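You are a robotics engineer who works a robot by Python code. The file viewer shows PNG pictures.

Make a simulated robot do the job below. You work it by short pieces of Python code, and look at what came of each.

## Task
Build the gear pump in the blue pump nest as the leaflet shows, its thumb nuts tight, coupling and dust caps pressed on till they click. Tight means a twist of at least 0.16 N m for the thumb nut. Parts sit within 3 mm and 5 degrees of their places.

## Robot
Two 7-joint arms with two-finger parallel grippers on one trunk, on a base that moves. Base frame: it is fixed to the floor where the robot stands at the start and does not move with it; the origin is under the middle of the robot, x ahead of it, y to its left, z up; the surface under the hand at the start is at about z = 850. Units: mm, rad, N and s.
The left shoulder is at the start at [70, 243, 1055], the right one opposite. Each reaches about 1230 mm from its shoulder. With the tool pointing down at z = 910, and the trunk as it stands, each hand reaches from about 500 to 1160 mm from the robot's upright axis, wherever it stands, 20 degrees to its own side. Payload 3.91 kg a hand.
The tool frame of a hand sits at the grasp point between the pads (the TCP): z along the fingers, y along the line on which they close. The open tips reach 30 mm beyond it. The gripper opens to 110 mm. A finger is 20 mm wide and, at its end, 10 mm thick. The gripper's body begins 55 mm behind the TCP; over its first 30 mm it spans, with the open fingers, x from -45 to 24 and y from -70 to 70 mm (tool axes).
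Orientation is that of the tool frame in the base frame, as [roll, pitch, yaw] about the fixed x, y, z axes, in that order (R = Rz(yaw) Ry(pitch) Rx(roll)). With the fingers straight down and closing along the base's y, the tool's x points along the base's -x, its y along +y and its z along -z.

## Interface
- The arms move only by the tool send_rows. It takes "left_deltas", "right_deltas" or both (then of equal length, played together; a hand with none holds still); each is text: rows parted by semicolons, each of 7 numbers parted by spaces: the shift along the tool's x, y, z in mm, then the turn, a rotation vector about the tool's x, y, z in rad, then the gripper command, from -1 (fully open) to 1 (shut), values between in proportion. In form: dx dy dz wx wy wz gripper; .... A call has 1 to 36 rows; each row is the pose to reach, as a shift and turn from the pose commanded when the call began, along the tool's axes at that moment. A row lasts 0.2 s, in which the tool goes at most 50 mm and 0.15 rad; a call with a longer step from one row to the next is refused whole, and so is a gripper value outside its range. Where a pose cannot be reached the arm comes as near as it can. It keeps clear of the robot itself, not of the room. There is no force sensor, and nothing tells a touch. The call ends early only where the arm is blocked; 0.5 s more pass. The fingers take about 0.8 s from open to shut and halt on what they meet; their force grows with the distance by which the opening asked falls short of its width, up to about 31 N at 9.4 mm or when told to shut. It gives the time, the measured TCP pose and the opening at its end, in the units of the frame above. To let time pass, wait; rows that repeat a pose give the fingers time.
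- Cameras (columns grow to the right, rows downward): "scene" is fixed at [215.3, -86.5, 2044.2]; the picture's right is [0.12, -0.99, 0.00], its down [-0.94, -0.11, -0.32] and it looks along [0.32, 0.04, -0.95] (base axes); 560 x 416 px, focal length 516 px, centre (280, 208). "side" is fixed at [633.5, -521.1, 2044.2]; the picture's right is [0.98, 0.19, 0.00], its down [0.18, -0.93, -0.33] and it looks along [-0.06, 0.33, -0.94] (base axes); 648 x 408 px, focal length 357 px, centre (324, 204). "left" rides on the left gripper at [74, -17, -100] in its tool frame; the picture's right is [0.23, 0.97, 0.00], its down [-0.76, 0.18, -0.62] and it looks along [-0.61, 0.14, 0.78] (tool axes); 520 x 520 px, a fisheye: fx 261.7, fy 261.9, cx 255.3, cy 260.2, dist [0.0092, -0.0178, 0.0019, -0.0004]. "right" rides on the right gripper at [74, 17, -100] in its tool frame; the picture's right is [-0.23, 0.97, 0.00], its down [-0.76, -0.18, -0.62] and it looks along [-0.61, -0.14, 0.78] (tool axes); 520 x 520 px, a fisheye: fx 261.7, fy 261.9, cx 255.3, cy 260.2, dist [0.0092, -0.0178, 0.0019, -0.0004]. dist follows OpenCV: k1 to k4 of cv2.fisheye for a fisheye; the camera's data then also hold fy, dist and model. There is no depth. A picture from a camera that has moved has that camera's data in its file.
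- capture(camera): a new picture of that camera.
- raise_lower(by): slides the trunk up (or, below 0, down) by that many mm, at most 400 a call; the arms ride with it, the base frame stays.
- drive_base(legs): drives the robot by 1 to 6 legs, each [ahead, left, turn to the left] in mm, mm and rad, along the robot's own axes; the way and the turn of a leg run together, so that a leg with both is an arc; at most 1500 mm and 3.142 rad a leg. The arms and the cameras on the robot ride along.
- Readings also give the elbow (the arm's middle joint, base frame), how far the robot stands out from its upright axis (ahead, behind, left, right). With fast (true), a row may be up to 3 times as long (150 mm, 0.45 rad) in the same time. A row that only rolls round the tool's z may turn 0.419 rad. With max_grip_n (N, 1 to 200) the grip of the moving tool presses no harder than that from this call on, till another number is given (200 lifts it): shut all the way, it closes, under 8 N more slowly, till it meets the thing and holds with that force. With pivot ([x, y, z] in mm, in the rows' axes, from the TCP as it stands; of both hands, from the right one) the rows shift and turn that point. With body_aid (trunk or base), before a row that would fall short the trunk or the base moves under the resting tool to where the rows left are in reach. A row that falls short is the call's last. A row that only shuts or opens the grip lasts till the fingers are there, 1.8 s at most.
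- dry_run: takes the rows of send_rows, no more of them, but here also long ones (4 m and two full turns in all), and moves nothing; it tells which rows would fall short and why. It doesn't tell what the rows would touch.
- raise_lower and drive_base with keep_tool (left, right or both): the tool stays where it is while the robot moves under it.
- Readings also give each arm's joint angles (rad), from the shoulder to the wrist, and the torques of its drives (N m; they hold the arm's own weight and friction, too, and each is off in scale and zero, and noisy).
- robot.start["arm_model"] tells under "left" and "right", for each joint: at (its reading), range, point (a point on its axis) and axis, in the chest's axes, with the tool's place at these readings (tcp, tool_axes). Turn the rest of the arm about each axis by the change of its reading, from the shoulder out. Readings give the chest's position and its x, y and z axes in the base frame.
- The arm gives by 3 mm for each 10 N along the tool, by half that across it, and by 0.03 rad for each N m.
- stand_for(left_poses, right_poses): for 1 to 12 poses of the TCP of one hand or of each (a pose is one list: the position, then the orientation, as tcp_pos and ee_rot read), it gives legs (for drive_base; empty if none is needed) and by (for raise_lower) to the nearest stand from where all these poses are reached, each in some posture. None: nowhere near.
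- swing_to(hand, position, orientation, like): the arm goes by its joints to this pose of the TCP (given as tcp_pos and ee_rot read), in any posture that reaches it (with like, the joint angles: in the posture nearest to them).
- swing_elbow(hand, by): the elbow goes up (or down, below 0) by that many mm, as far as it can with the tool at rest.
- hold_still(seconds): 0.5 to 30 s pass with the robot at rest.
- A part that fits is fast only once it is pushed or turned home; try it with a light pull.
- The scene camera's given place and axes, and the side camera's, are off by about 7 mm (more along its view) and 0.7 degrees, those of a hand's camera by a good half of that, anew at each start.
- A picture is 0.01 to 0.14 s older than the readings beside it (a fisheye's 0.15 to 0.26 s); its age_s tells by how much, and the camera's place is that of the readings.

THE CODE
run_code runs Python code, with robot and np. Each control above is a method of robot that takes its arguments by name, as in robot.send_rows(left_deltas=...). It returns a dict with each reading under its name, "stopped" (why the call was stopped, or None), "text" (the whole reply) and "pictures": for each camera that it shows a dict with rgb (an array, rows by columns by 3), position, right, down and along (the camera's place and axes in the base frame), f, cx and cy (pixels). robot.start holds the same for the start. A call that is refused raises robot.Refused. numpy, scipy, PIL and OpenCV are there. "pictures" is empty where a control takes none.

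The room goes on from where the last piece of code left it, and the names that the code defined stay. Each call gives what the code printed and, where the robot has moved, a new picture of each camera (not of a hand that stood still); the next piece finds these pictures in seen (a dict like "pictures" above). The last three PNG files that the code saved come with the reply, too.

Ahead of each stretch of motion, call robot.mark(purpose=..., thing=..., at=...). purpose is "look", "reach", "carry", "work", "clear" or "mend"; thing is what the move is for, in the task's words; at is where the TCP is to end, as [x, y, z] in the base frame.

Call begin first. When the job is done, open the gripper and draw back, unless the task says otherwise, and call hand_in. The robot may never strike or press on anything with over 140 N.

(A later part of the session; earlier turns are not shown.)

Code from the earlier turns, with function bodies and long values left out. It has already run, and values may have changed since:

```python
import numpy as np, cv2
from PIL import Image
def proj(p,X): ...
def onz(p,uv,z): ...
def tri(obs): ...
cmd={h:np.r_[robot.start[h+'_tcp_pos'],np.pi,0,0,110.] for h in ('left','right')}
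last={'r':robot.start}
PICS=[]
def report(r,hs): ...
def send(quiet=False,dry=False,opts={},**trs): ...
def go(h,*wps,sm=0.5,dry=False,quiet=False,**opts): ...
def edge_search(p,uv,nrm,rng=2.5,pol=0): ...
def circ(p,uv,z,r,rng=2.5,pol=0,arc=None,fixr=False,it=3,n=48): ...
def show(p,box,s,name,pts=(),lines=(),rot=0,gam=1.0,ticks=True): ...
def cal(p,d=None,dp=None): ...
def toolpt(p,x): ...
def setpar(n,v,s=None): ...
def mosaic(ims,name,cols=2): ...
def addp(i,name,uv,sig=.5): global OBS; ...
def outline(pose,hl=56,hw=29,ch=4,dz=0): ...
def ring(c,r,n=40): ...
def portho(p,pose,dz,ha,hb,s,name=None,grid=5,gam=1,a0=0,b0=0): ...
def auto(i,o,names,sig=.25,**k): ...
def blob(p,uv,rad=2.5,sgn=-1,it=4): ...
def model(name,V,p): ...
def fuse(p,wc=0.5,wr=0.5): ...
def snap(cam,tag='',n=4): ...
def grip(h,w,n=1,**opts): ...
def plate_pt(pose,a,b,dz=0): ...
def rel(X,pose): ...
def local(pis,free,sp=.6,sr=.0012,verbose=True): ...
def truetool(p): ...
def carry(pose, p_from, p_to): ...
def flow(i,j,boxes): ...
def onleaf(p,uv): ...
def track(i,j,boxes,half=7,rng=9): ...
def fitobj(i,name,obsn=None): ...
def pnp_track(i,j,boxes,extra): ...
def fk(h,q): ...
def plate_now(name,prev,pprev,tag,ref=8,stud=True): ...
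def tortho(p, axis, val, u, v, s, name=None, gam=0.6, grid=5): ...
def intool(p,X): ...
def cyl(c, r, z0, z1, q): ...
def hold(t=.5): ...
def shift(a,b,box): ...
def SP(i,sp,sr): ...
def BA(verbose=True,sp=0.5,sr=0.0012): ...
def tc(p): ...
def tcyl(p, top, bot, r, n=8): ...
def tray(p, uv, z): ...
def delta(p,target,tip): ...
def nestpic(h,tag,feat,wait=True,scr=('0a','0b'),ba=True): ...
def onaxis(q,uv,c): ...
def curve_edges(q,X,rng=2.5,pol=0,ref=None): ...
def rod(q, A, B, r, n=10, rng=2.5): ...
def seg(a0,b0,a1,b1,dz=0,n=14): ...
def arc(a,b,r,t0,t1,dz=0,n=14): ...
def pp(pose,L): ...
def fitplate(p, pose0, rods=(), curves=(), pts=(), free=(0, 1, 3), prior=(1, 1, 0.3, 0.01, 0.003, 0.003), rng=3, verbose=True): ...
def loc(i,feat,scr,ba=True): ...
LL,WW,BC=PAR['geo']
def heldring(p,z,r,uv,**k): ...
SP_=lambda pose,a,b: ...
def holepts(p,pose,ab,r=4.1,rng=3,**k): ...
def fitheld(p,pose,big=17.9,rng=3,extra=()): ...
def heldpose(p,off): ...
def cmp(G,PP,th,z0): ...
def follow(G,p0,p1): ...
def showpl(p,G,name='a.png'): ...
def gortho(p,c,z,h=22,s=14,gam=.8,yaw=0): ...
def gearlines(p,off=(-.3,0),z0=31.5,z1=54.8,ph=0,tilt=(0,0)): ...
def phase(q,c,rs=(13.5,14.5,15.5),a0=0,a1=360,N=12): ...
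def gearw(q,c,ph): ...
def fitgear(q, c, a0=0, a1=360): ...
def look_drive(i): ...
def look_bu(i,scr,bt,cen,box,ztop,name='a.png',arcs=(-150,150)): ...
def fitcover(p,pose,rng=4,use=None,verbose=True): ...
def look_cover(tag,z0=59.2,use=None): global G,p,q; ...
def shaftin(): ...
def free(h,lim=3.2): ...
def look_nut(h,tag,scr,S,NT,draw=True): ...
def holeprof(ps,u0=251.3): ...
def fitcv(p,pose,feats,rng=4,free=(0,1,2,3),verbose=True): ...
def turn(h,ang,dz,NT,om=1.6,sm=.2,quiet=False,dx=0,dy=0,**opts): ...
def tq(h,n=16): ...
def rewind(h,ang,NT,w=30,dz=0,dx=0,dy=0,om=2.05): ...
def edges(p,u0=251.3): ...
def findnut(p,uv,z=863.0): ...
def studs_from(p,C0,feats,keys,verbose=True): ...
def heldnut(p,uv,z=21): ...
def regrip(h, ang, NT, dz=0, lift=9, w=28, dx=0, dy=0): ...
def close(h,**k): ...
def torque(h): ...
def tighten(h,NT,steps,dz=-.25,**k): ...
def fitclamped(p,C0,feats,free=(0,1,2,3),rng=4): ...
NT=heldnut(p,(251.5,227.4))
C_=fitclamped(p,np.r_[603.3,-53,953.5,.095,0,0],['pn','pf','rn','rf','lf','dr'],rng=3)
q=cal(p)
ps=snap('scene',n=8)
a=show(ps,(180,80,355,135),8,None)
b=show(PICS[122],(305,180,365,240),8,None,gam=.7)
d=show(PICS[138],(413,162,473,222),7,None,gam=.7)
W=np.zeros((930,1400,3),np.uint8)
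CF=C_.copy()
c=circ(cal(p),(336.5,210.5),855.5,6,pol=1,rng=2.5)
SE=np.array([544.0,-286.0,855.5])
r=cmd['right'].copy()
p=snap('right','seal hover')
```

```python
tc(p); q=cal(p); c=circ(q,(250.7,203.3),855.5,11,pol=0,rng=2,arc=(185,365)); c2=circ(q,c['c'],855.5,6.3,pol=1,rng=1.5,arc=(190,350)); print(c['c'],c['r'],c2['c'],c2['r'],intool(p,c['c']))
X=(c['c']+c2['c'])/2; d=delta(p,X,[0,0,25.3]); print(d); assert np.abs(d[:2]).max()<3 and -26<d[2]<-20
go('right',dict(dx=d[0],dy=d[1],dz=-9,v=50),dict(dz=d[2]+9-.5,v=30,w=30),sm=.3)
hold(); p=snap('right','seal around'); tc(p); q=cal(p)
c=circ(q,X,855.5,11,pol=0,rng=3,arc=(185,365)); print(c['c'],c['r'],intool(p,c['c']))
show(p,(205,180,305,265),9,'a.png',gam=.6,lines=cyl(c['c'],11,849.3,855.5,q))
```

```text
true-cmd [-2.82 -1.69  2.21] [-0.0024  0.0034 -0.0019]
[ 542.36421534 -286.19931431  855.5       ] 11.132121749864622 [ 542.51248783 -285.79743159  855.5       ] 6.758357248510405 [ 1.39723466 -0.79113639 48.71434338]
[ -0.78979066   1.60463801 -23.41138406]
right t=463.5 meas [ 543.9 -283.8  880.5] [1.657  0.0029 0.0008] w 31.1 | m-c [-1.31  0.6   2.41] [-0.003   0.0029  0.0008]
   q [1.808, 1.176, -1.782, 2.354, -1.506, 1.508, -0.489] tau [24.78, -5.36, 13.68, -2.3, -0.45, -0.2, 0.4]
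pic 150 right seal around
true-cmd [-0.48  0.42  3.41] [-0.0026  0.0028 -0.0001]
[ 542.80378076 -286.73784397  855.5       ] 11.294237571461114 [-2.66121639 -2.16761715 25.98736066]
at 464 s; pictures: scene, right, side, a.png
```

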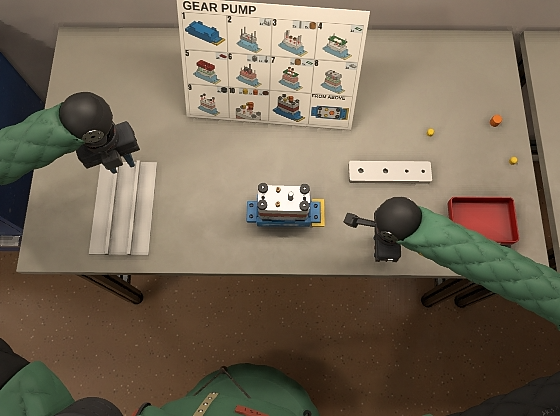

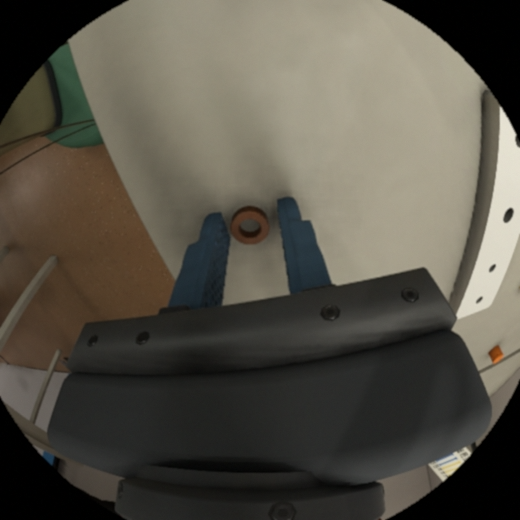

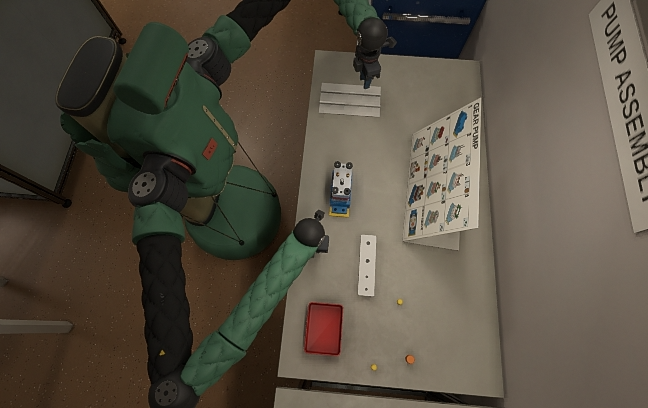

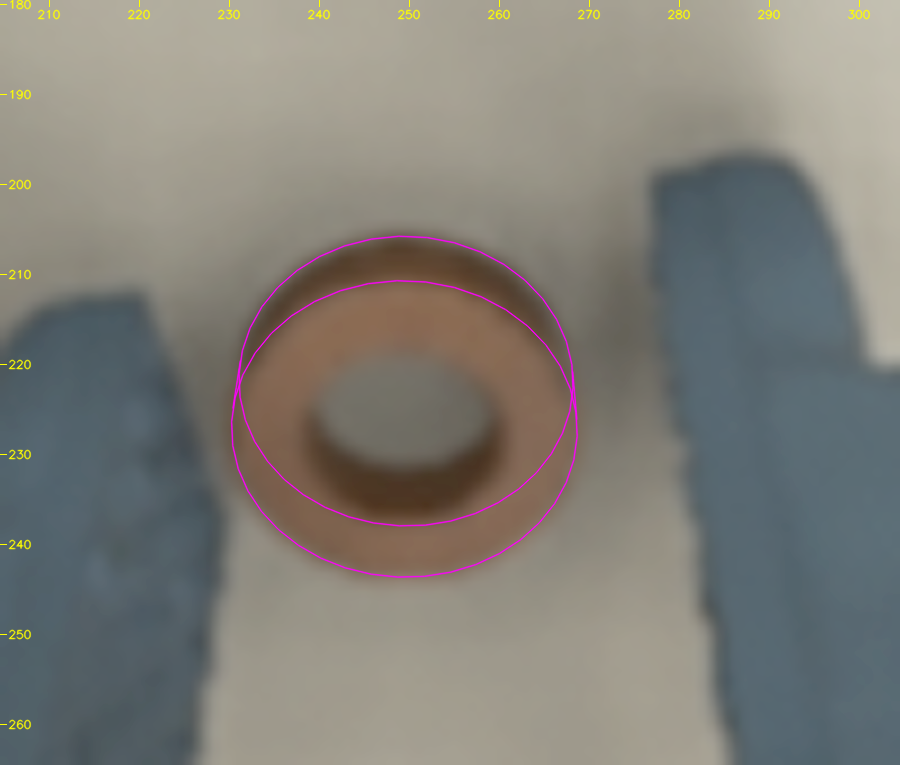

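```python
q=cmd['right'].copy(); q[:3]+=[-1.7,-2.6,-.6]; q[4]-=.002; q1=q.copy(); q1[6]=28; q2=q.copy(); q2[6]=0
send(right=np.array([q1,q1,q2,q2]))
DS=plate_pt(CF,BC-.1,-.3,30.4); print(DS)
robot.mark(purpose='carry',thing='seal',at=[DS[0],DS[1],985])
go('right',dict(dz=15,v=60),dict(p=[560,-240,990]),dict(p=[598,-120,1033],tx=0),dict(p=[DS[0]+1.8,DS[1]-.2,1031],v=110),dict(z=1018.3,v=40))
hold(); p=snap('right','seal over shaft'); show(p,(170,70,360,290),5,'a.png',gam=.7)
```

```text
right t=465.2 meas [ 541.8 -285.7  880.2] [ 1.656  -0.005   0.0002] w 19.9 | m-c [-1.71  1.3   2.71] [-0.004  -0.003   0.0002]
   q [1.808, 1.18, -1.784, 2.36, -1.511, 1.515, -0.489] tau [23.53, -5.72, 13.69, -2.95, -0.4, -0.19, 0.54]
[605.0915007  -68.41613448 984.63971811]
right t=468.9 meas [ 605.6  -67.1 1022.4] [ 1.656  -0.0012  0.0025] w 19.9 | m-c [-1.29  1.52  4.1 ] [-0.004  -0.0012  0.0025]
   q [1.944, 0.684, -1.648, 2.112, -1.246, 1.56, -0.243] tau [35.56, -3.71, 15.63, -6.25, -0.52, -0.12, 0.39]
pic 151 right seal over shaft
at 469 s; pictures: scene, right, side, a.png
```

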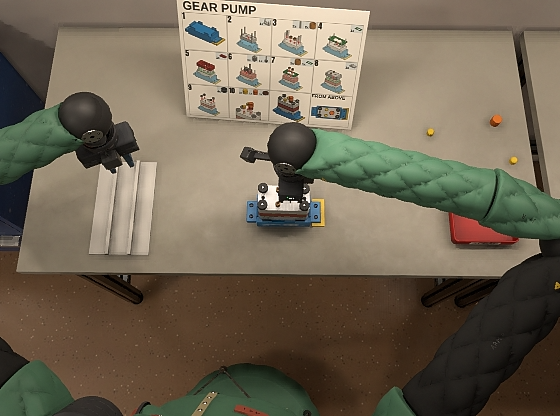

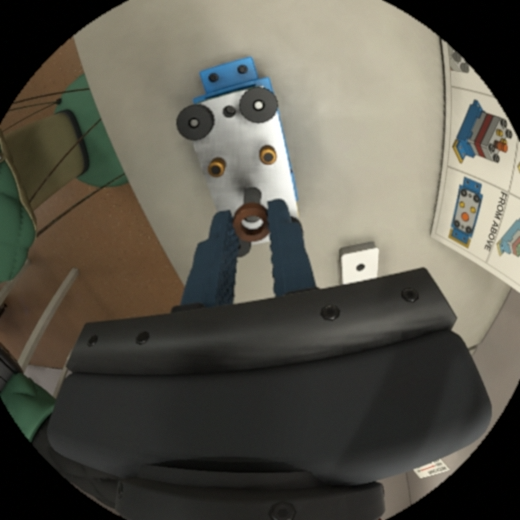

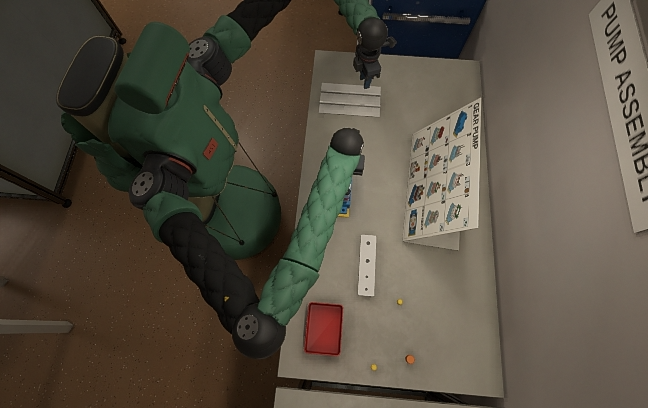

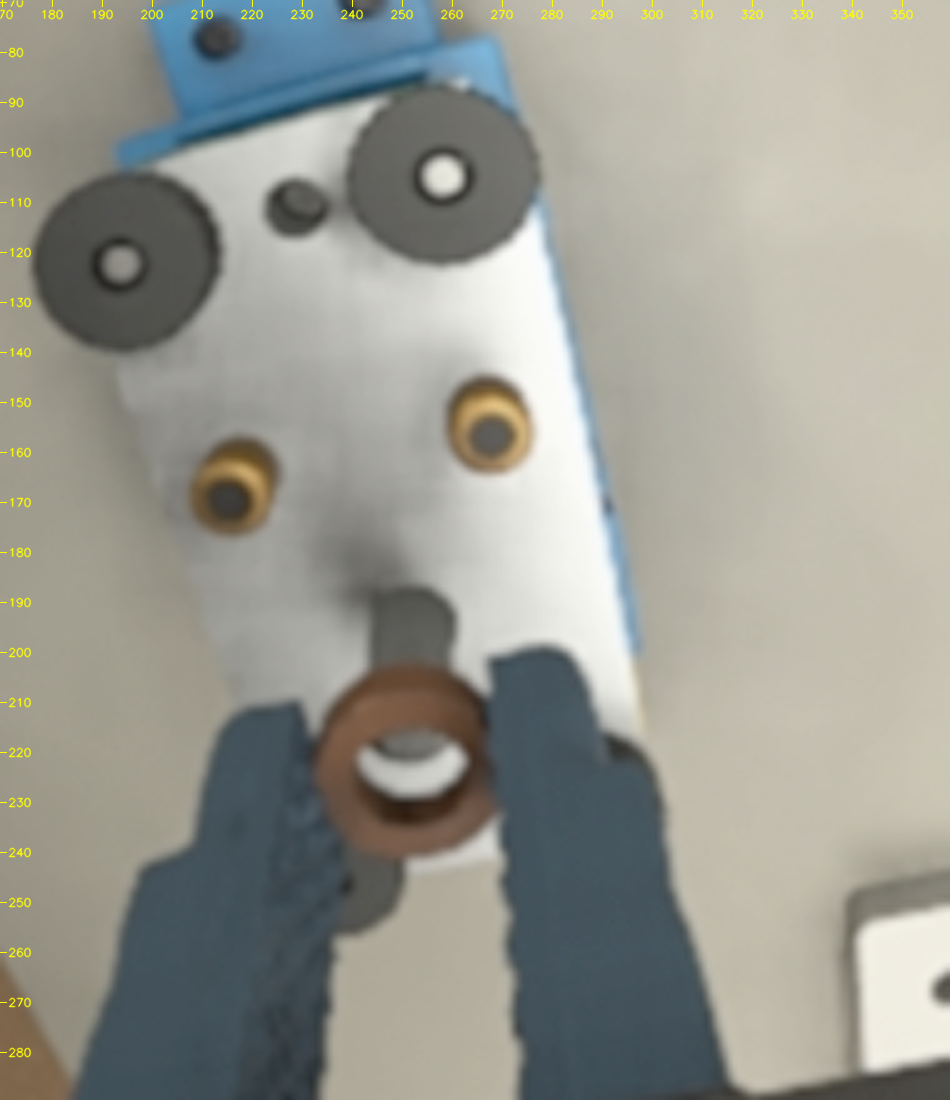

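```python
p=PICS[151]; loc(151,{},['0a','0b'],ba=False); q=cal(p)
C_=fitclamped(p,CF,['pn','pf','ln','lf'],rng=3)
DS=plate_pt(C_,BC-.1,-.3,30.4)
c=circ(q,plate_pt(C_,BC,0),C_[2],6.2,pol=1,rng=2,arc=(20,170),fixr=True); print('hole',rel(c['c'],C_))
c=circ(q,DS,DS[2],5.6,pol=1,rng=2,arc=(-130,-40),fixr=True); print('top',rel(c['c'],C_),c['rms'])
uv,nn,ok,off,wd=rod(q,np.r_[DS[:2],C_[2]+2],np.r_[DS[:2],C_[2]+11],5.8); print(np.round(off,2),np.round(wd,2))
a=heldring(p,25.6,11,(252,224.5),pol=0,rng=2,arc=(230,320),fixr=True); b=heldring(p,25.6,6.4,(252,224.5),pol=1,rng=2,arc=(215,335),fixr=True); c=heldring(p,25.6,6.4,(252,224.5),pol=-1,rng=2,arc=(45,145),fixr=True); print(a,b,c)
ET=np.array([-.7,-.1,25.6]); print(delta(p,DS,ET+[0,0,6.2]))
show(p,(225,180,285,250),13,'a.png',gam=.7,lines=[(l,1) for l in cyl(DS,5.8,C_[2],DS[2]-1,q)]+tcyl(p,ET,ET+[0,0,6.2],11)+tcyl(p,ET,ET+[0,0,6.2],6.4)[2:])
```

```text
true-cmd [-1.62  2.09  4.05] [-0.0027 -0.0021  0.003 ]
pose [602.718 -53.326 954.832   0.077   0.      0.   ] +- [0.105 0.138 0.432 0.003] [[0.06, 0.0], [0.02, -0.13], [-0.51, -0.05], [0.07, 0.53]]
hole [14.13406941  0.89373037  0.        ]
top [13.59693598  0.92395607 30.4       ] 0.03947199382042088
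[1.25 1.22 1.13 1.   0.92 0.88 0.88 0.93 0.99 1.01] [ 0.5   0.46  0.37  0.19  0.04 -0.04 -0.09 -0.1  -0.11 -0.12]
(array([-1.03007957, -0.5598145 , 25.60196143]), 11, 0.03446000608084819) (array([-1.2104536 , -0.42951587, 25.60188744]), 6.4, 0.08837192245049212) (array([-1.65369162,  0.25078386, 25.60057183]), 6.4, 0.14362119351174818)
[-1.54853627 -1.20216176 -5.32252083]
at 469 s; pictures: a.png
```

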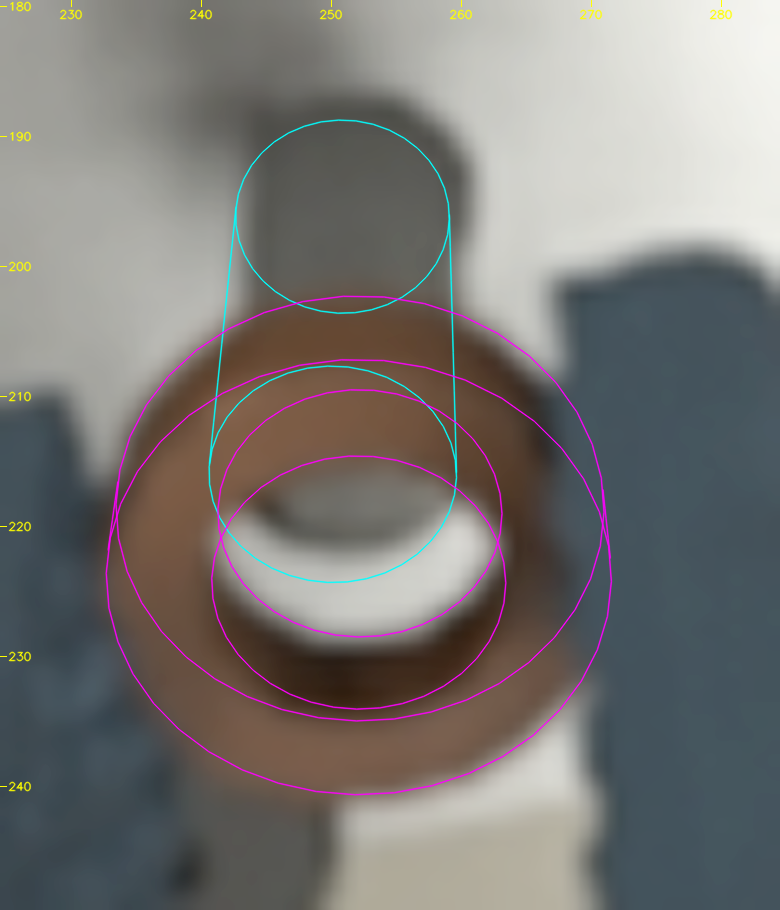

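```python
for z in (953.4,954.2):
    o={}
    for k,(a,b,h,r,pol) in dict(pn=(-13,-17,12,3.2,1),pf=(-13,17,12,3.2,1),ln=(-LL-.67,-WW-.6,13.2,2,-1),lf=(-LL-.7,WW-.6,13.2,2,-1),dl=(-LL,0,0,4.1,1)).items():
        X=plate_pt(C_,a,b,h); c=circ(q,proj(q,X),z+h,r,rng=2,pol=pol); o[k]=c['c']
    ch=circ(q,np.array([252.3,195]),z,6.25,pol=1,rng=2,arc=(10,150),fixr=True); ct=circ(q,np.array([251.,213]),z+30.2,5.0,pol=1,rng=2,arc=(-125,-45),fixr=True)
    pm=(o['pn']+o['pf'])/2
    print(z,'ports gap',round(np.linalg.norm(o['pn']-o['pf']),2),'studs gap',round(np.linalg.norm(o['ln']-o['lf']),2),'dl-ports',round(np.linalg.norm((o['dl']-pm)[:2]),2),'ports-hole',round(np.linalg.norm((ch['c']-pm)[:2]),2),'hole',np.round(ch['c'],2),'top',np.round(ct['c'],2))
    print('   delta',delta(p,np.r_[ch['c'][:2],z+30.4],[-1.2,-.2,31.8]),delta(p,ct['c'],[-1.2,-.2,31.8]))
```

```text
953.4 ports gap 34.13 studs gap 39.12 dl-ports 33.59 ports-hole 27.39 hole [604.61 -67.98 953.4 ] top [603.99 -77.56 983.6 ]
   delta [-0.47377379 -0.1789998  -6.75545034] [-1.08784881 -9.75585208 -6.95545034]
954.2 ports gap 33.96 studs gap 38.92 dl-ports 33.41 ports-hole 27.3 hole [604.65 -67.66 954.2 ] top [604.07 -77.05 984.4 ]
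   delta [-0.42664093  0.14461354 -5.95545034] [-1.00963374 -9.24744744 -6.15545034]
at 469 s; pictures: none, as the robot has not moved
```

```python
go('right',dict(dx=-.45,dy=-.5,dz=-1,t=.2),dict(dz=-10,v=12),sm=.2)
if free('right',4.8):
    go('right',dict(dz=-20,v=30),dict(dz=-4.3,v=14),sm=.25)
hold(); report(last['r'],['right']); p=snap('right','seal down'); i=len(PICS)-1; loc(i,{},['0a','0b'],ba=False); q=cal(p)
C_=fitclamped(p,CF,['pn','pf','ln','lf'],rng=3); t,R=truetool(p); print('tcp over cover',t[2]-C_[2],t)
show(p,(190,140,320,290),7,'a.png',gam=.6,lines=tcyl(p,ET+[-.5,0,0],ET+[-.5,0,6.2],11)[2:])
```

```text
right t=471.1 meas [ 604.6  -69.3 1009.1] [ 1.658  -0.0012  0.0025] w 19.9 | m-c [-1.84 -0.18  1.8 ] [-0.002  -0.0012  0.0025]
   q [1.929, 0.691, -1.655, 2.124, -1.265, 1.552, -0.239] tau [36.85, -2.71, 15.37, -5.64, -0.43, -0.08, 0.46]
right t=472.6 meas [604.4 -68.5 985.3] [ 1.656  -0.0012  0.0025] w 19.9 | m-c [-2.04  0.62  2.3 ] [-0.004  -0.0012  0.0025]
   q [1.915, 0.691, -1.682, 2.136, -1.295, 1.522, -0.234] tau [35.39, -3.05, 15.44, -4.95, -0.49, 0.11, 0.42]
right t=473.1 meas [604.5 -68.6 985.2] [ 1.656  -0.0012  0.0025] w 19.9 | m-c [-1.94  0.52  2.2 ] [-0.004  -0.0012  0.0025]
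   q [1.915, 0.691, -1.682, 2.136, -1.295, 1.522, -0.234] tau [37.15, -3.41, 15.96, -5.97, -0.51, 0.07, 0.48]
pic 152 right seal down
true-cmd [-2.16  0.05  2.59] [-0.0032 -0.0008  0.0033]
pose [603.409 -53.417 953.448   0.092   0.      0.   ] +- [0.109 0.162 0.408 0.004] [[0.08, 0.5], [-0.09, 0.31], [0.47, -0.27], [-0.26, -0.35]]
tcp over cover 32.14280221186891 [604.27851139 -69.06721955 985.59083628]
at 473 s; pictures: scene, right, side, a.png
```

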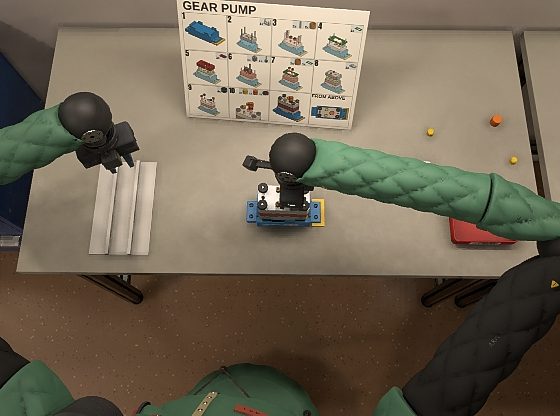

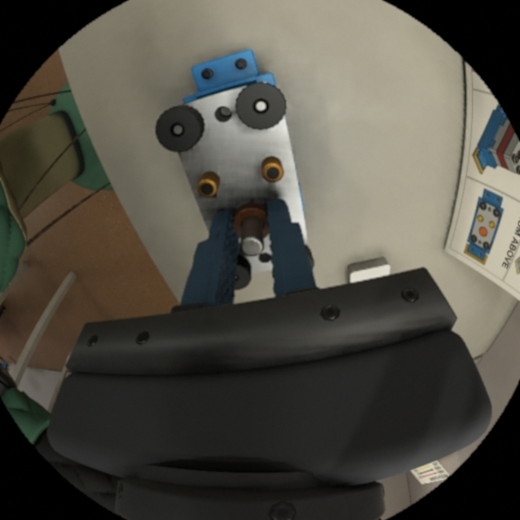

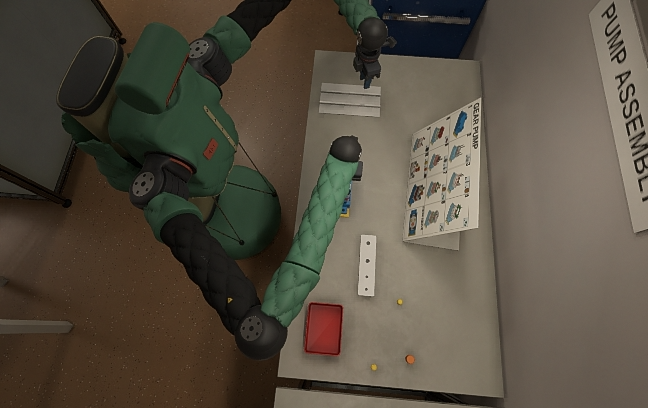

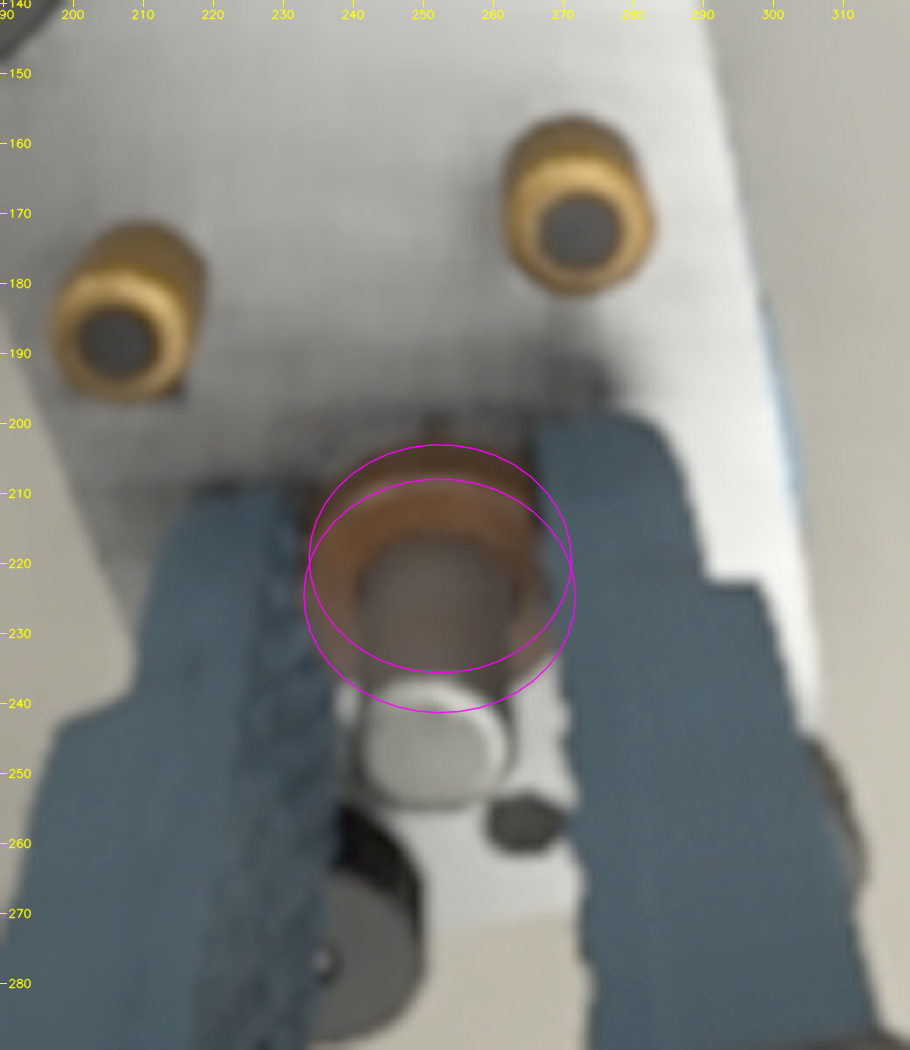

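```python
CF=C_.copy(); ps=snap('scene'); pd=snap('side'); qs,qd=cal(ps),cal(pd)
CP=tri([(qs,np.array([496.8,118.4])),(qd,np.array([410.7,359.5]))])[0]; print(CP, onz(qs,np.array([494.3,121.6]),849.3))
robot.mark(purpose='clear',thing='seal',at=[604,-68,1025])
r=cmd['right'].copy(); r[6]=29; send(right=np.array([r]),quiet=True)
robot.mark(purpose='reach',thing='coupling',at=[906,-560,885])
W=[dict(dz=14,v=60),dict(dz=28,v=130),dict(p=[700,-230,1020]),dict(p=[908,-560,965],w=40),dict(z=922,v=90)]
go('right',*W,dry=True); go('right',*W)
hold(); p=snap('right','coupling hover'); show(p,(170,110,340,280),6,'a.png',gam=.7)
```

```text
pic 153 scene 
pic 154 side 
[ 907.10859748 -560.90249902  870.94627937] [ 909.76450857 -563.34266769  849.3       ]
21 rows; every row is in reach
right t=479.3 meas [ 904.3 -559.9  925.1] [ 1.658  -0.0012  0.0025] w 39.8 | m-c [-3.7  0.1  3.1] [-0.002  -0.0012  0.0025]
   q [1.775, 0.956, -1.759, 1.25, -1.456, 1.581, -1.377] tau [40.5, -6.46, 16.29, -2.96, -0.45, -0.05, 0.63]
pic 155 right coupling hover
at 480 s; pictures: scene, right, side, a.png
```

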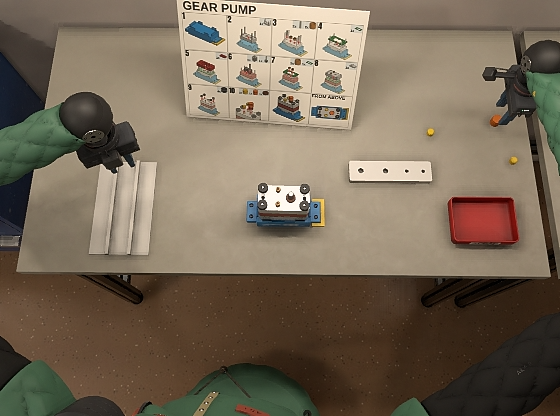

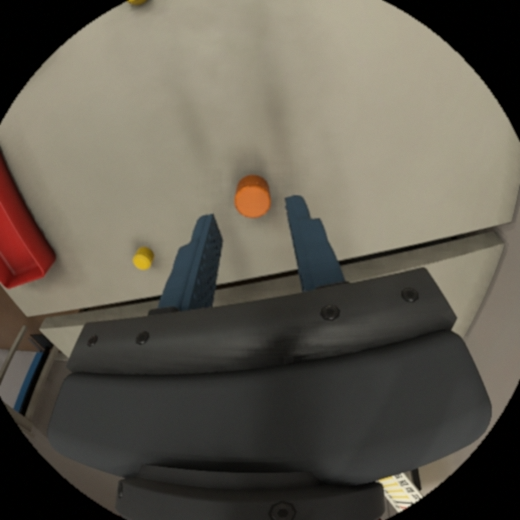

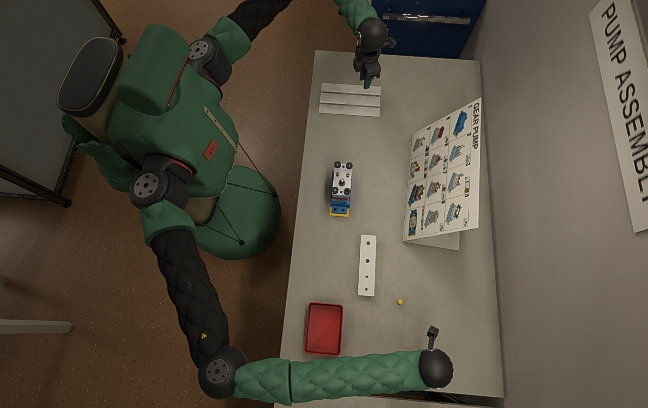

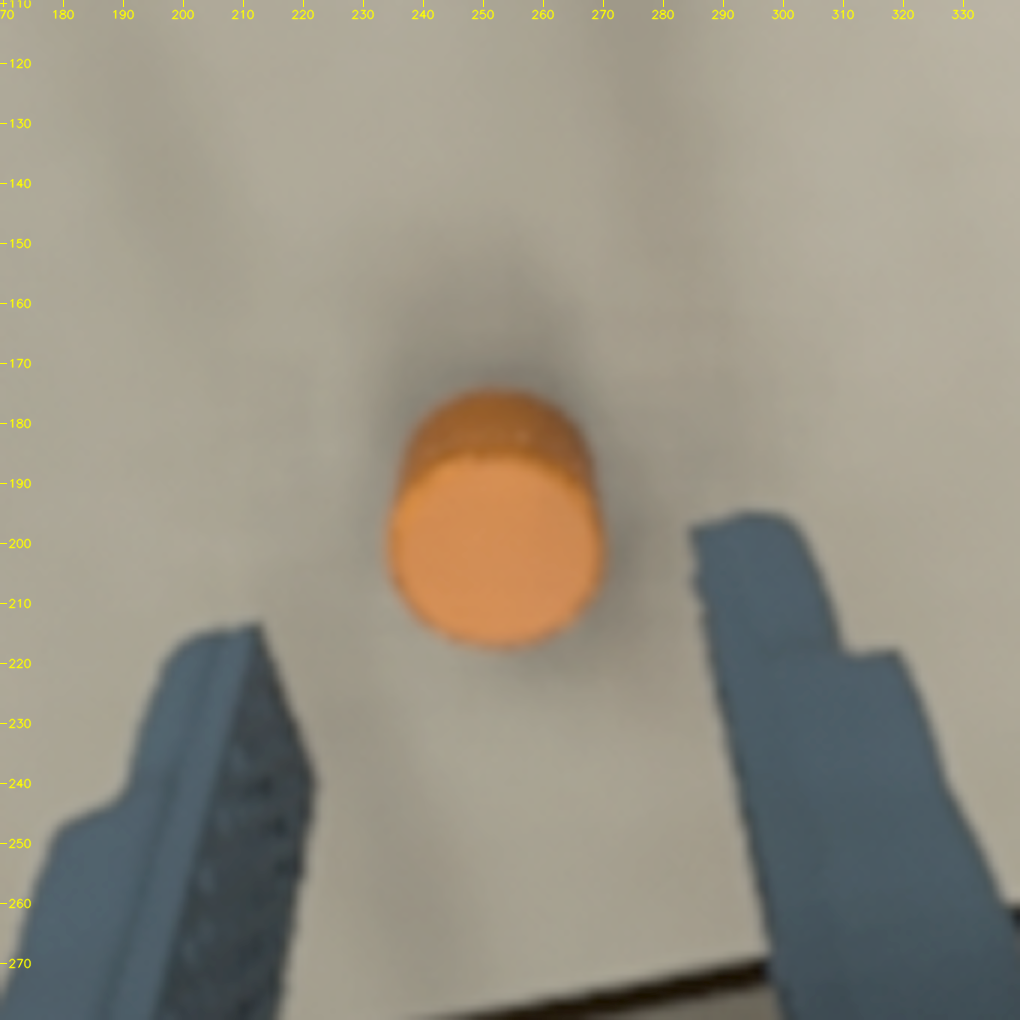

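```python
def fitcyl(p,uv,z,r,zb=849.3):
    q=cal(p); X=onz(q,np.array(uv,float),z); y=np.degrees(np.arctan2(*(q['position'][:2]-X[:2])[::-1]))
    for it in range(4):
        c=circ(q,np.array(uv,float) if it==0 else c['uv'],z,r,rng=2.5 if it==0 else 1.5); r=c['r']
        b=circ(q,np.r_[c['c'][:2],zb],zb,r,rng=3 if it==0 else 1.5,arc=(y-50,y+50),fixr=True)
        z=onaxis(q,c['uv'],b['c'])[2]
    c=circ(q,c['uv'],z,r,rng=1.5); print('top',np.round(c['c'],2),'r',round(c['r'],2),'h',round(z-zb,2),'rms',round(c['rms'],2),round(b['rms'],2),'bottom',np.round(b['c'],2),'in tool',np.round(intool(p,c['c']),2))
    return c['c'],c['r']
tc(p); XC,RC=fitcyl(p,(252.4,201.3),871,12)
show(p,(220,165,285,230),12,'a.png',gam=.7,lines=cyl(XC,RC,849.3,XC[2],cal(p)))
```

```text
true-cmd [-2.6  -0.71  3.34] [-0.0012 -0.0009  0.0015]
top [ 904.84 -560.93  870.69] r 11.67 h 21.39 rms 0.09 0.06 bottom [ 905.22 -561.    849.3 ] in tool [-0.13 -0.48 54.65]
at 480 s; pictures: a.png
```

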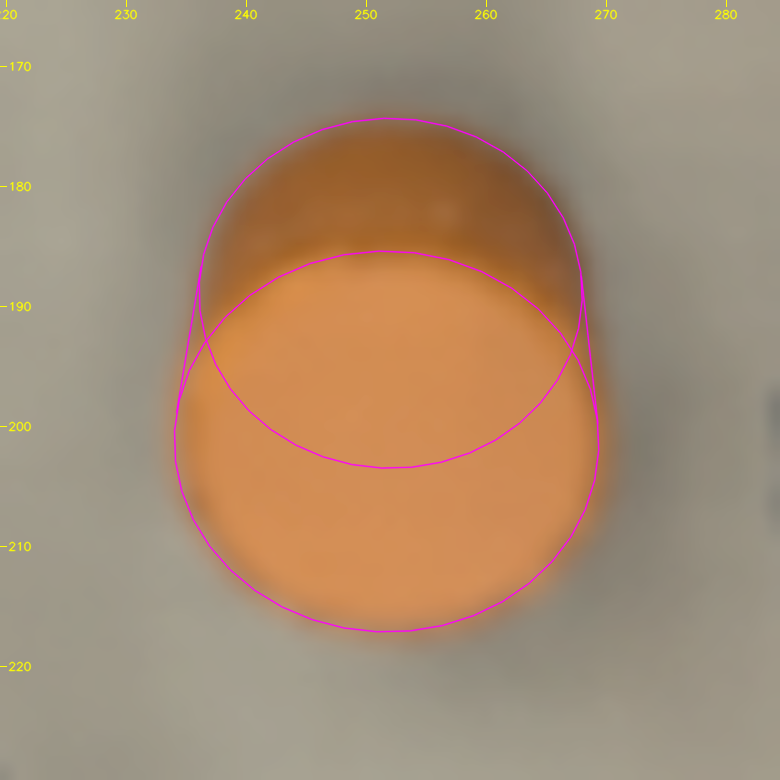

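```python
d=delta(p,XC+[.15,0,0],[0,0,12]); print(d)
go('right',dict(dx=d[0],dy=d[1],dz=-15,dty=-.001,v=70),dict(dz=d[2]+15,v=50,w=34),sm=.3)
hold(); p=snap('right','coupling around'); tc(p); XC2,RC=fitcyl(p,proj(cal(p),XC),XC[2],11.8)
show(p,(205,180,305,275),9,'a.png',gam=.6,lines=cyl(XC2,RC,849.3,XC2[2],cal(p)))
```

```text
[ -0.3862694   -0.20834915 -42.6478263 ]
right t=481.3 meas [ 906.  -559.5  881. ] [1.66   0.0014 0.0067] w 34.8 | m-c [-1.61  0.71  1.65] [0.     0.0014 0.0077]
   q [1.724, 0.958, -1.761, 1.253, -1.468, 1.532, -1.374] tau [42.43, -5.24, 16.83, -4.22, -0.34, -0.18, 0.5]
pic 156 right coupling around
true-cmd [-1.45  0.48  2.9 ] [-0.0009  0.0019  0.0054]
top [ 905.24 -560.47  870.18] r 11.81 h 20.88 rms 0.09 0.05 bottom [ 905.49 -560.52  849.3 ] in tool [-0.69 -0.94 12.07]
at 482 s; pictures: scene, right, side, a.png
```

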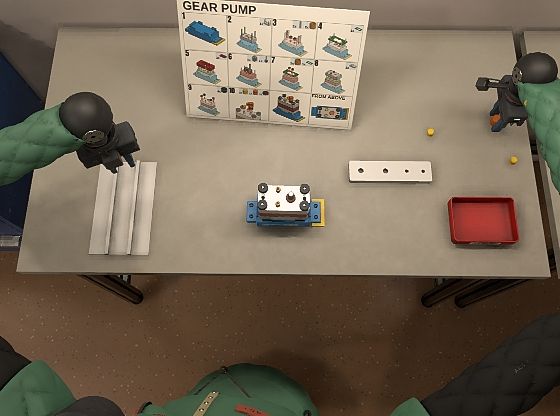

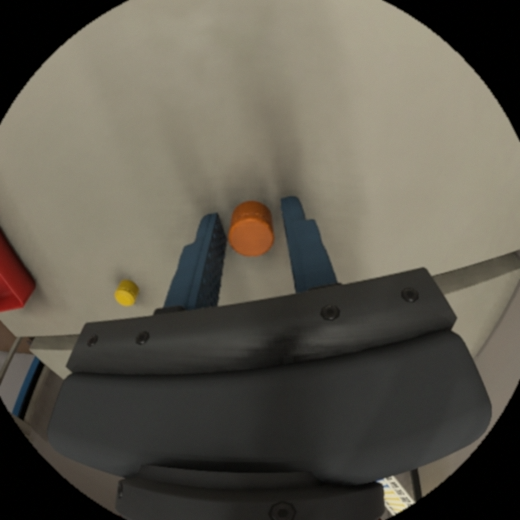

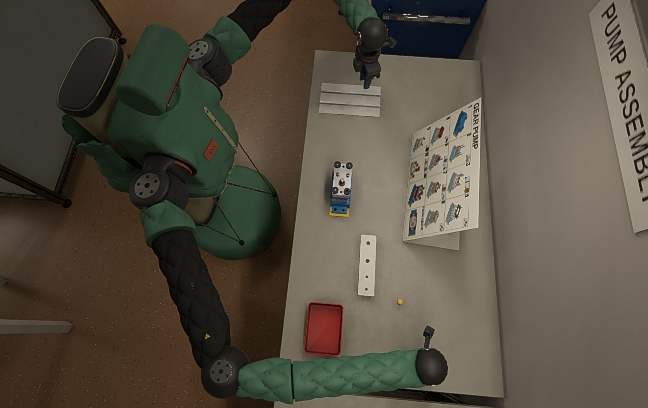

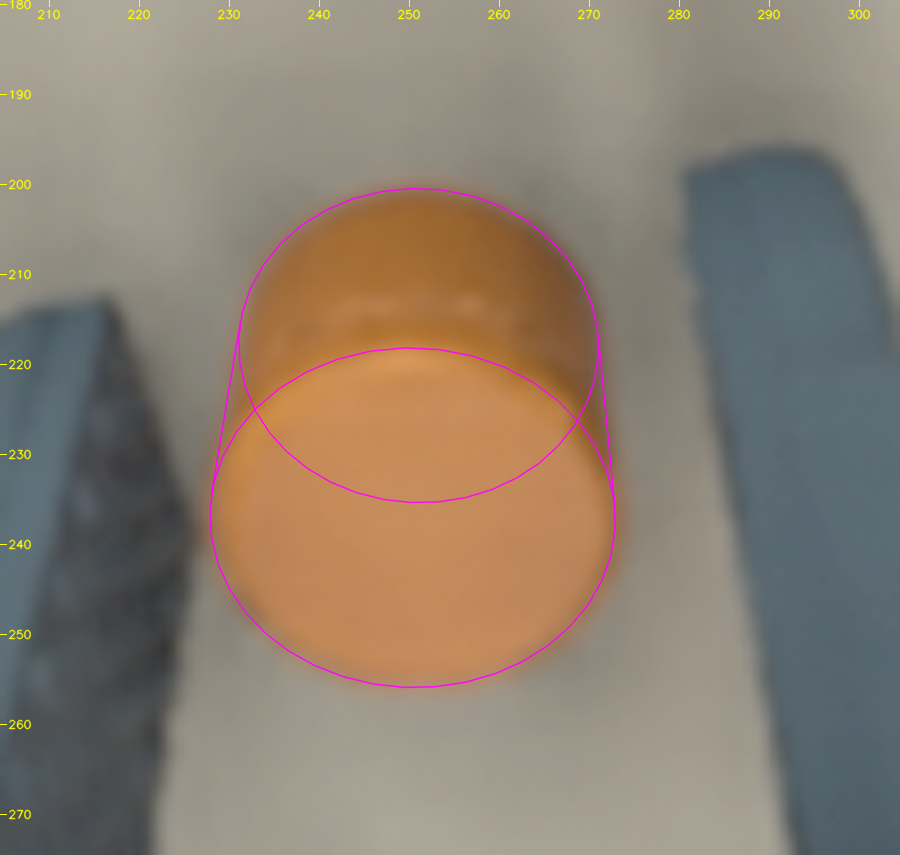

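```python
p2=PICS[152]; c=circ(cal(p2),(251.5,246.3),983.3,5.6,rng=2); print('shaft',c['c'],c['r'],c['rms'])
q=cmd['right'].copy(); q[:3]+=[-.85,-.75,0]; q[5]-=.002; q1=q.copy(); q1[6]=31; q2=q.copy(); q2[6]=0
send(right=np.array([q1,q2,q2]))
DS=np.array([604.4,-69.2,984.]); robot.mark(purpose='carry',thing='coupling',at=[DS[0],DS[1],1001])
go('right',dict(dz=15,v=60),dict(p=[870,-500,965]),dict(p=[640,-130,1034],ty=0),dict(p=[DS[0]+1.9,DS[1]-.6,1032],v=120),dict(z=1019.3,v=40))
hold(); p=snap('right','coupling over shaft'); show(p,(170,70,360,290),5,'a.png',gam=.7)
```

```text
shaft [603.69425683 -68.59310438 983.3       ] 5.6808046627788915 0.09541237042798745
right t=482.7 meas [ 905.8 -560.6  882. ] [ 1.661   0.0033 -0.0033] w 22.6 | m-c [-0.96  0.36  2.65] [ 0.001   0.0033 -0.0003]
   q [1.724, 0.965, -1.759, 1.262, -1.47, 1.525, -1.372] tau [41.3, -3.81, 16.27, -3.02, -0.4, -0.05, 0.59]
right t=488.3 meas [ 603.7  -70.5 1021.3] [ 1.659  -0.0053  0.0031] w 22.6 | m-c [-2.6 -0.7  2. ] [-0.001  -0.0053  0.0031]
   q [1.944, 0.691, -1.644, 2.117, -1.246, 1.566, -0.246] tau [36.27, -3.87, 14.82, -7.36, -0.48, -0.01, 0.48]
pic 157 right coupling over shaft
at 489 s; pictures: scene, right, side, a.png
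```

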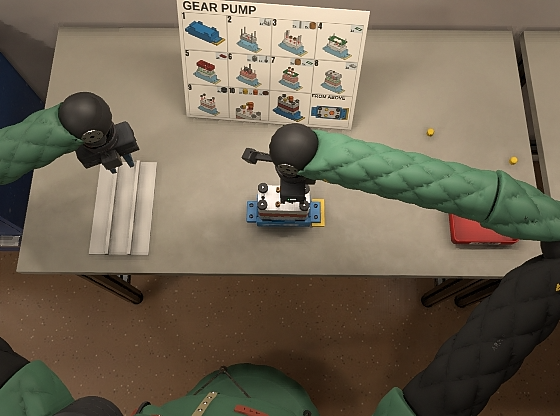

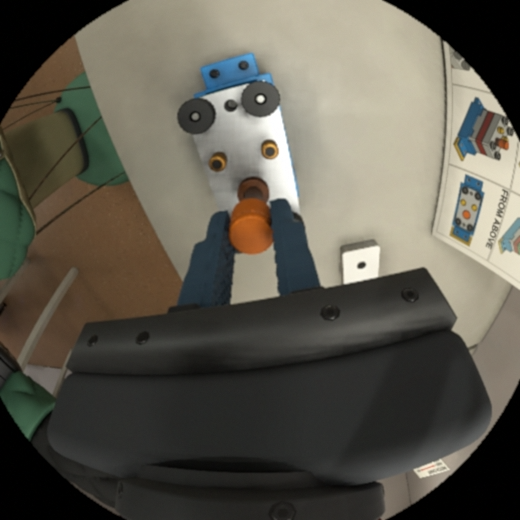

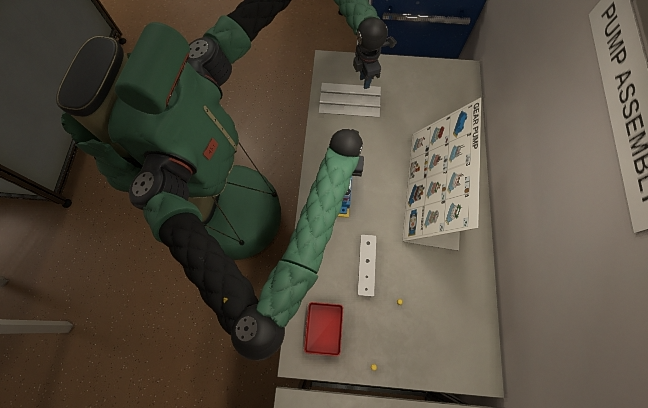

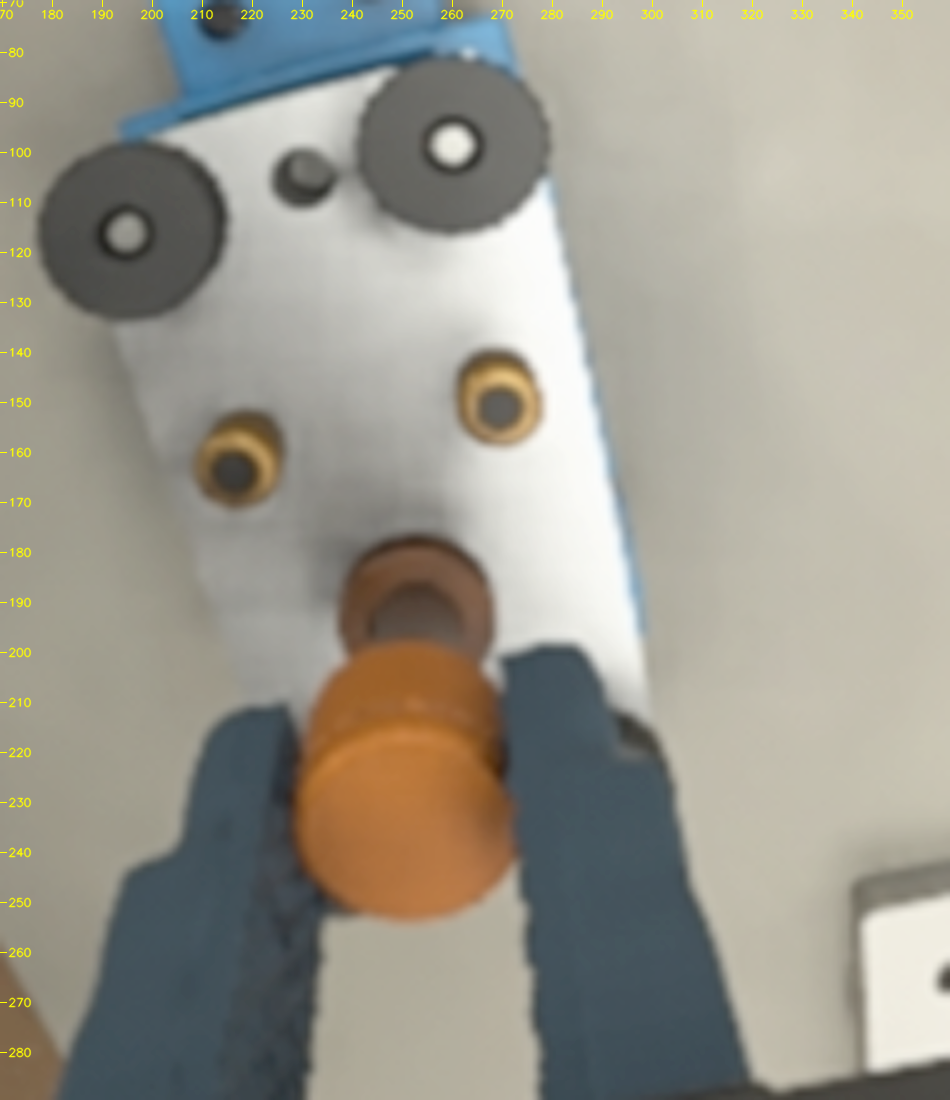

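```python
p=PICS[157]; loc(157,{},['0a','0b'],ba=False); q=cal(p)
def ports(p,C0,z=953.5):
    q=cal(p); o=[]
    for b in (-17,17):
        X=plate_pt(C0,-13,b,12); c=circ(q,proj(q,X),z+12,3.2,rng=3,pol=1); c=circ(q,c['uv'],z+12,3.2,rng=1.2,pol=1); o.append(c['c']); print('port',np.round(c['c'],2),round(c['r'],2),round(c['rms'],2))
    return o
o2=ports(PICS[152],CF); o=ports(p,CF); sh=np.array([603.69,-68.59])+((o[0]+o[1])/2-(o2[0]+o2[1])/2)[:2]; print('shaft by ports',sh)
c=circ(q,np.array([604,-68.6,959.7]),959.7,11,pol=1,rng=3,arc=(-25,45),fixr=True); c2=circ(q,np.array([604,-68.6,959.7]),959.7,11,pol=0,rng=2,arc=(-25,205)); c3=circ(q,np.array([604,-68.6,959.7]),959.7,6.3,pol=0,rng=2,arc=(0,180)); print('seal',c2['c'],c2['r'],c3['c'],c3['r'])
a=heldring(p,12.1,11.8,(251.5,234.5),pol=0,rng=2,arc=(215,335),fixr=True); a2=heldring(p,12.1,11.8,(251.5,234.5),pol=0,rng=2); b=heldring(p,33,11.8,(252,215),pol=0,rng=2.5,arc=(45,145),fixr=True); print(a,a2,b)
CT=np.array([(a[0][0]+b[0][0])/2,-.2,12.1]); print(CT,delta(p,np.r_[sh,984],CT+[0,0,21]))
show(p,(222,170,285,260),11,'a.png',gam=.7,lines=[(l,1) for l in cyl(sh,5.8,959.7,983,q)]+[(proj(q,ring(np.r_[sh,959.7],11)),1)]+tcyl(p,CT,CT+[0,0,21],11.8))
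```

```text
true-cmd [-2.37 -0.23  3.45] [-0.0007 -0.0041  0.0033]
port [585.33 -41.74 965.5 ] 3.26 0.04
port [619.2  -38.74 965.5 ] 3.09 0.04
port [584.62 -42.42 965.5 ] 4.06 0.18
port [619.84 -39.71 965.5 ] 4.12 0.2
shaft by ports [603.65285041 -69.41596971]
seal [604.45034973 -66.54353948 959.7       ] 10.870391392334296 [604.00911734 -69.29209001 959.7       ] 6.7652460492635305
(array([ 0.54330971, -0.16856571, 12.10372496]), 11.8, 0.0964628142429354) (array([ 0.71406466, -0.03245354, 12.10258457]), np.float64(11.810733567529818), 0.16639356577078512) (array([ 0.84842632, -0.02207391, 33.00327812]), 11.8, 0.05179303111867739)
[ 0.69586801 -0.2        12.1       ] [ 0.09752768  0.07032921 -5.65154284]
at 489 s; pictures: a.png
```

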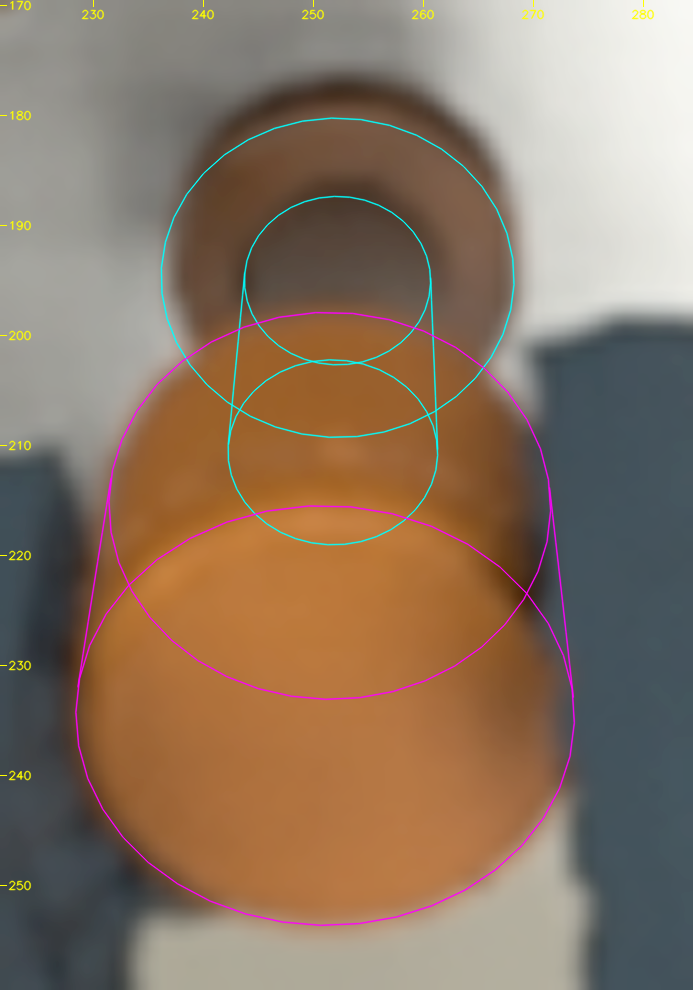

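```python
o=[]
for uv in ((216.7,163.8),(269.3,150.8)):
    c=circ(q,np.array(uv),965.5,3.1,rng=1.2,pol=1); o.append(c['c']); print(np.round(c['c'],2),round(c['r'],2),round(c['rms'],2))
sh=np.array([603.69,-68.59])+((o[0]+o[1])/2-(o2[0]+o2[1])/2)[:2]; print(sh)
CT=np.array([.7,-.1,12.1]); print(delta(p,np.r_[sh,984],CT+[0,0,21]), delta(p,[604,-68.3,984],CT+[0,0,21]))
```

```text
[585.33 -41.71 965.5 ] 3.22 0.07
[619.25 -38.54 965.5 ] 2.97 0.03
[603.71217974 -68.47538693]
[ 0.05761462  0.99795524 -5.6511621 ] [ 0.34543488  1.17334217 -5.6511621 ]
at 489 s; pictures: none, as the robot has not moved
```

```python
go('right',dict(dx=.15,dy=1.0,dtx=.002,dz=-1,t=.25),dict(dz=-9.5,v=11),sm=.2)
if free('right',4.2): go('right',dict(dz=-9,v=13),sm=.2)
def look_held(tag,T0,feats=None,box=(190,140,320,290)):
    hold(); report(last['r'],['right']); p=snap('right',tag); i=len(PICS)-1; loc(i,{},['0a','0b'],ba=False); t,R=truetool(p)
    print('held top',np.round(t+R@T0,2)); show(p,box,7,'a.png',gam=.6); return p
p=look_held('coupling on',CT); print(heldring(p,12.1,11.8,(251.5,234.5),pol=0,rng=2.5,arc=(215,335),fixr=True))
```

```text
right t=490.4 meas [ 604.2  -70.  1011.9] [ 1.659  -0.0053  0.0031] w 22.6 | m-c [-2.25 -1.2   3.1 ] [-0.001  -0.0073  0.0031]
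   q [1.932, 0.689, -1.649, 2.121, -1.262, 1.559, -0.241] tau [35.19, -3.57, 15.75, -5.99, -0.28, -0.3, 0.57]
right t=491.9 meas [ 604.   -68.7 1005.5] [ 1.659  -0.0061  0.0011] w 22.6 | m-c [-2.45  0.1   5.7 ] [-0.001  -0.0081  0.0011]
   q [1.932, 0.688, -1.665, 2.122, -1.269, 1.546, -0.241] tau [32.1, -5.12, 11.8, -5.48, -0.27, -0.73, 0.58]
right t=492.4 meas [ 604.1  -68.7 1005.5] [ 1.659  -0.0063  0.0031] w 22.6 | m-c [-2.35  0.1   5.7 ] [-0.001  -0.0083  0.0031]
   q [1.932, 0.688, -1.665, 2.122, -1.267, 1.546, -0.241] tau [31.34, -4.83, 12.69, -4.88, -0.37, -0.63, 0.62]
pic 158 right coupling on
true-cmd [-1.64  0.42  6.58] [ 0.0001 -0.0082  0.0026]
held top [604.62 -67.76 994.28]
(array([ 0.61018576, -0.23496012, 12.10479862]), 11.8, 0.08350747131792283)
at 492 s; pictures: scene, right, side, a.png
```

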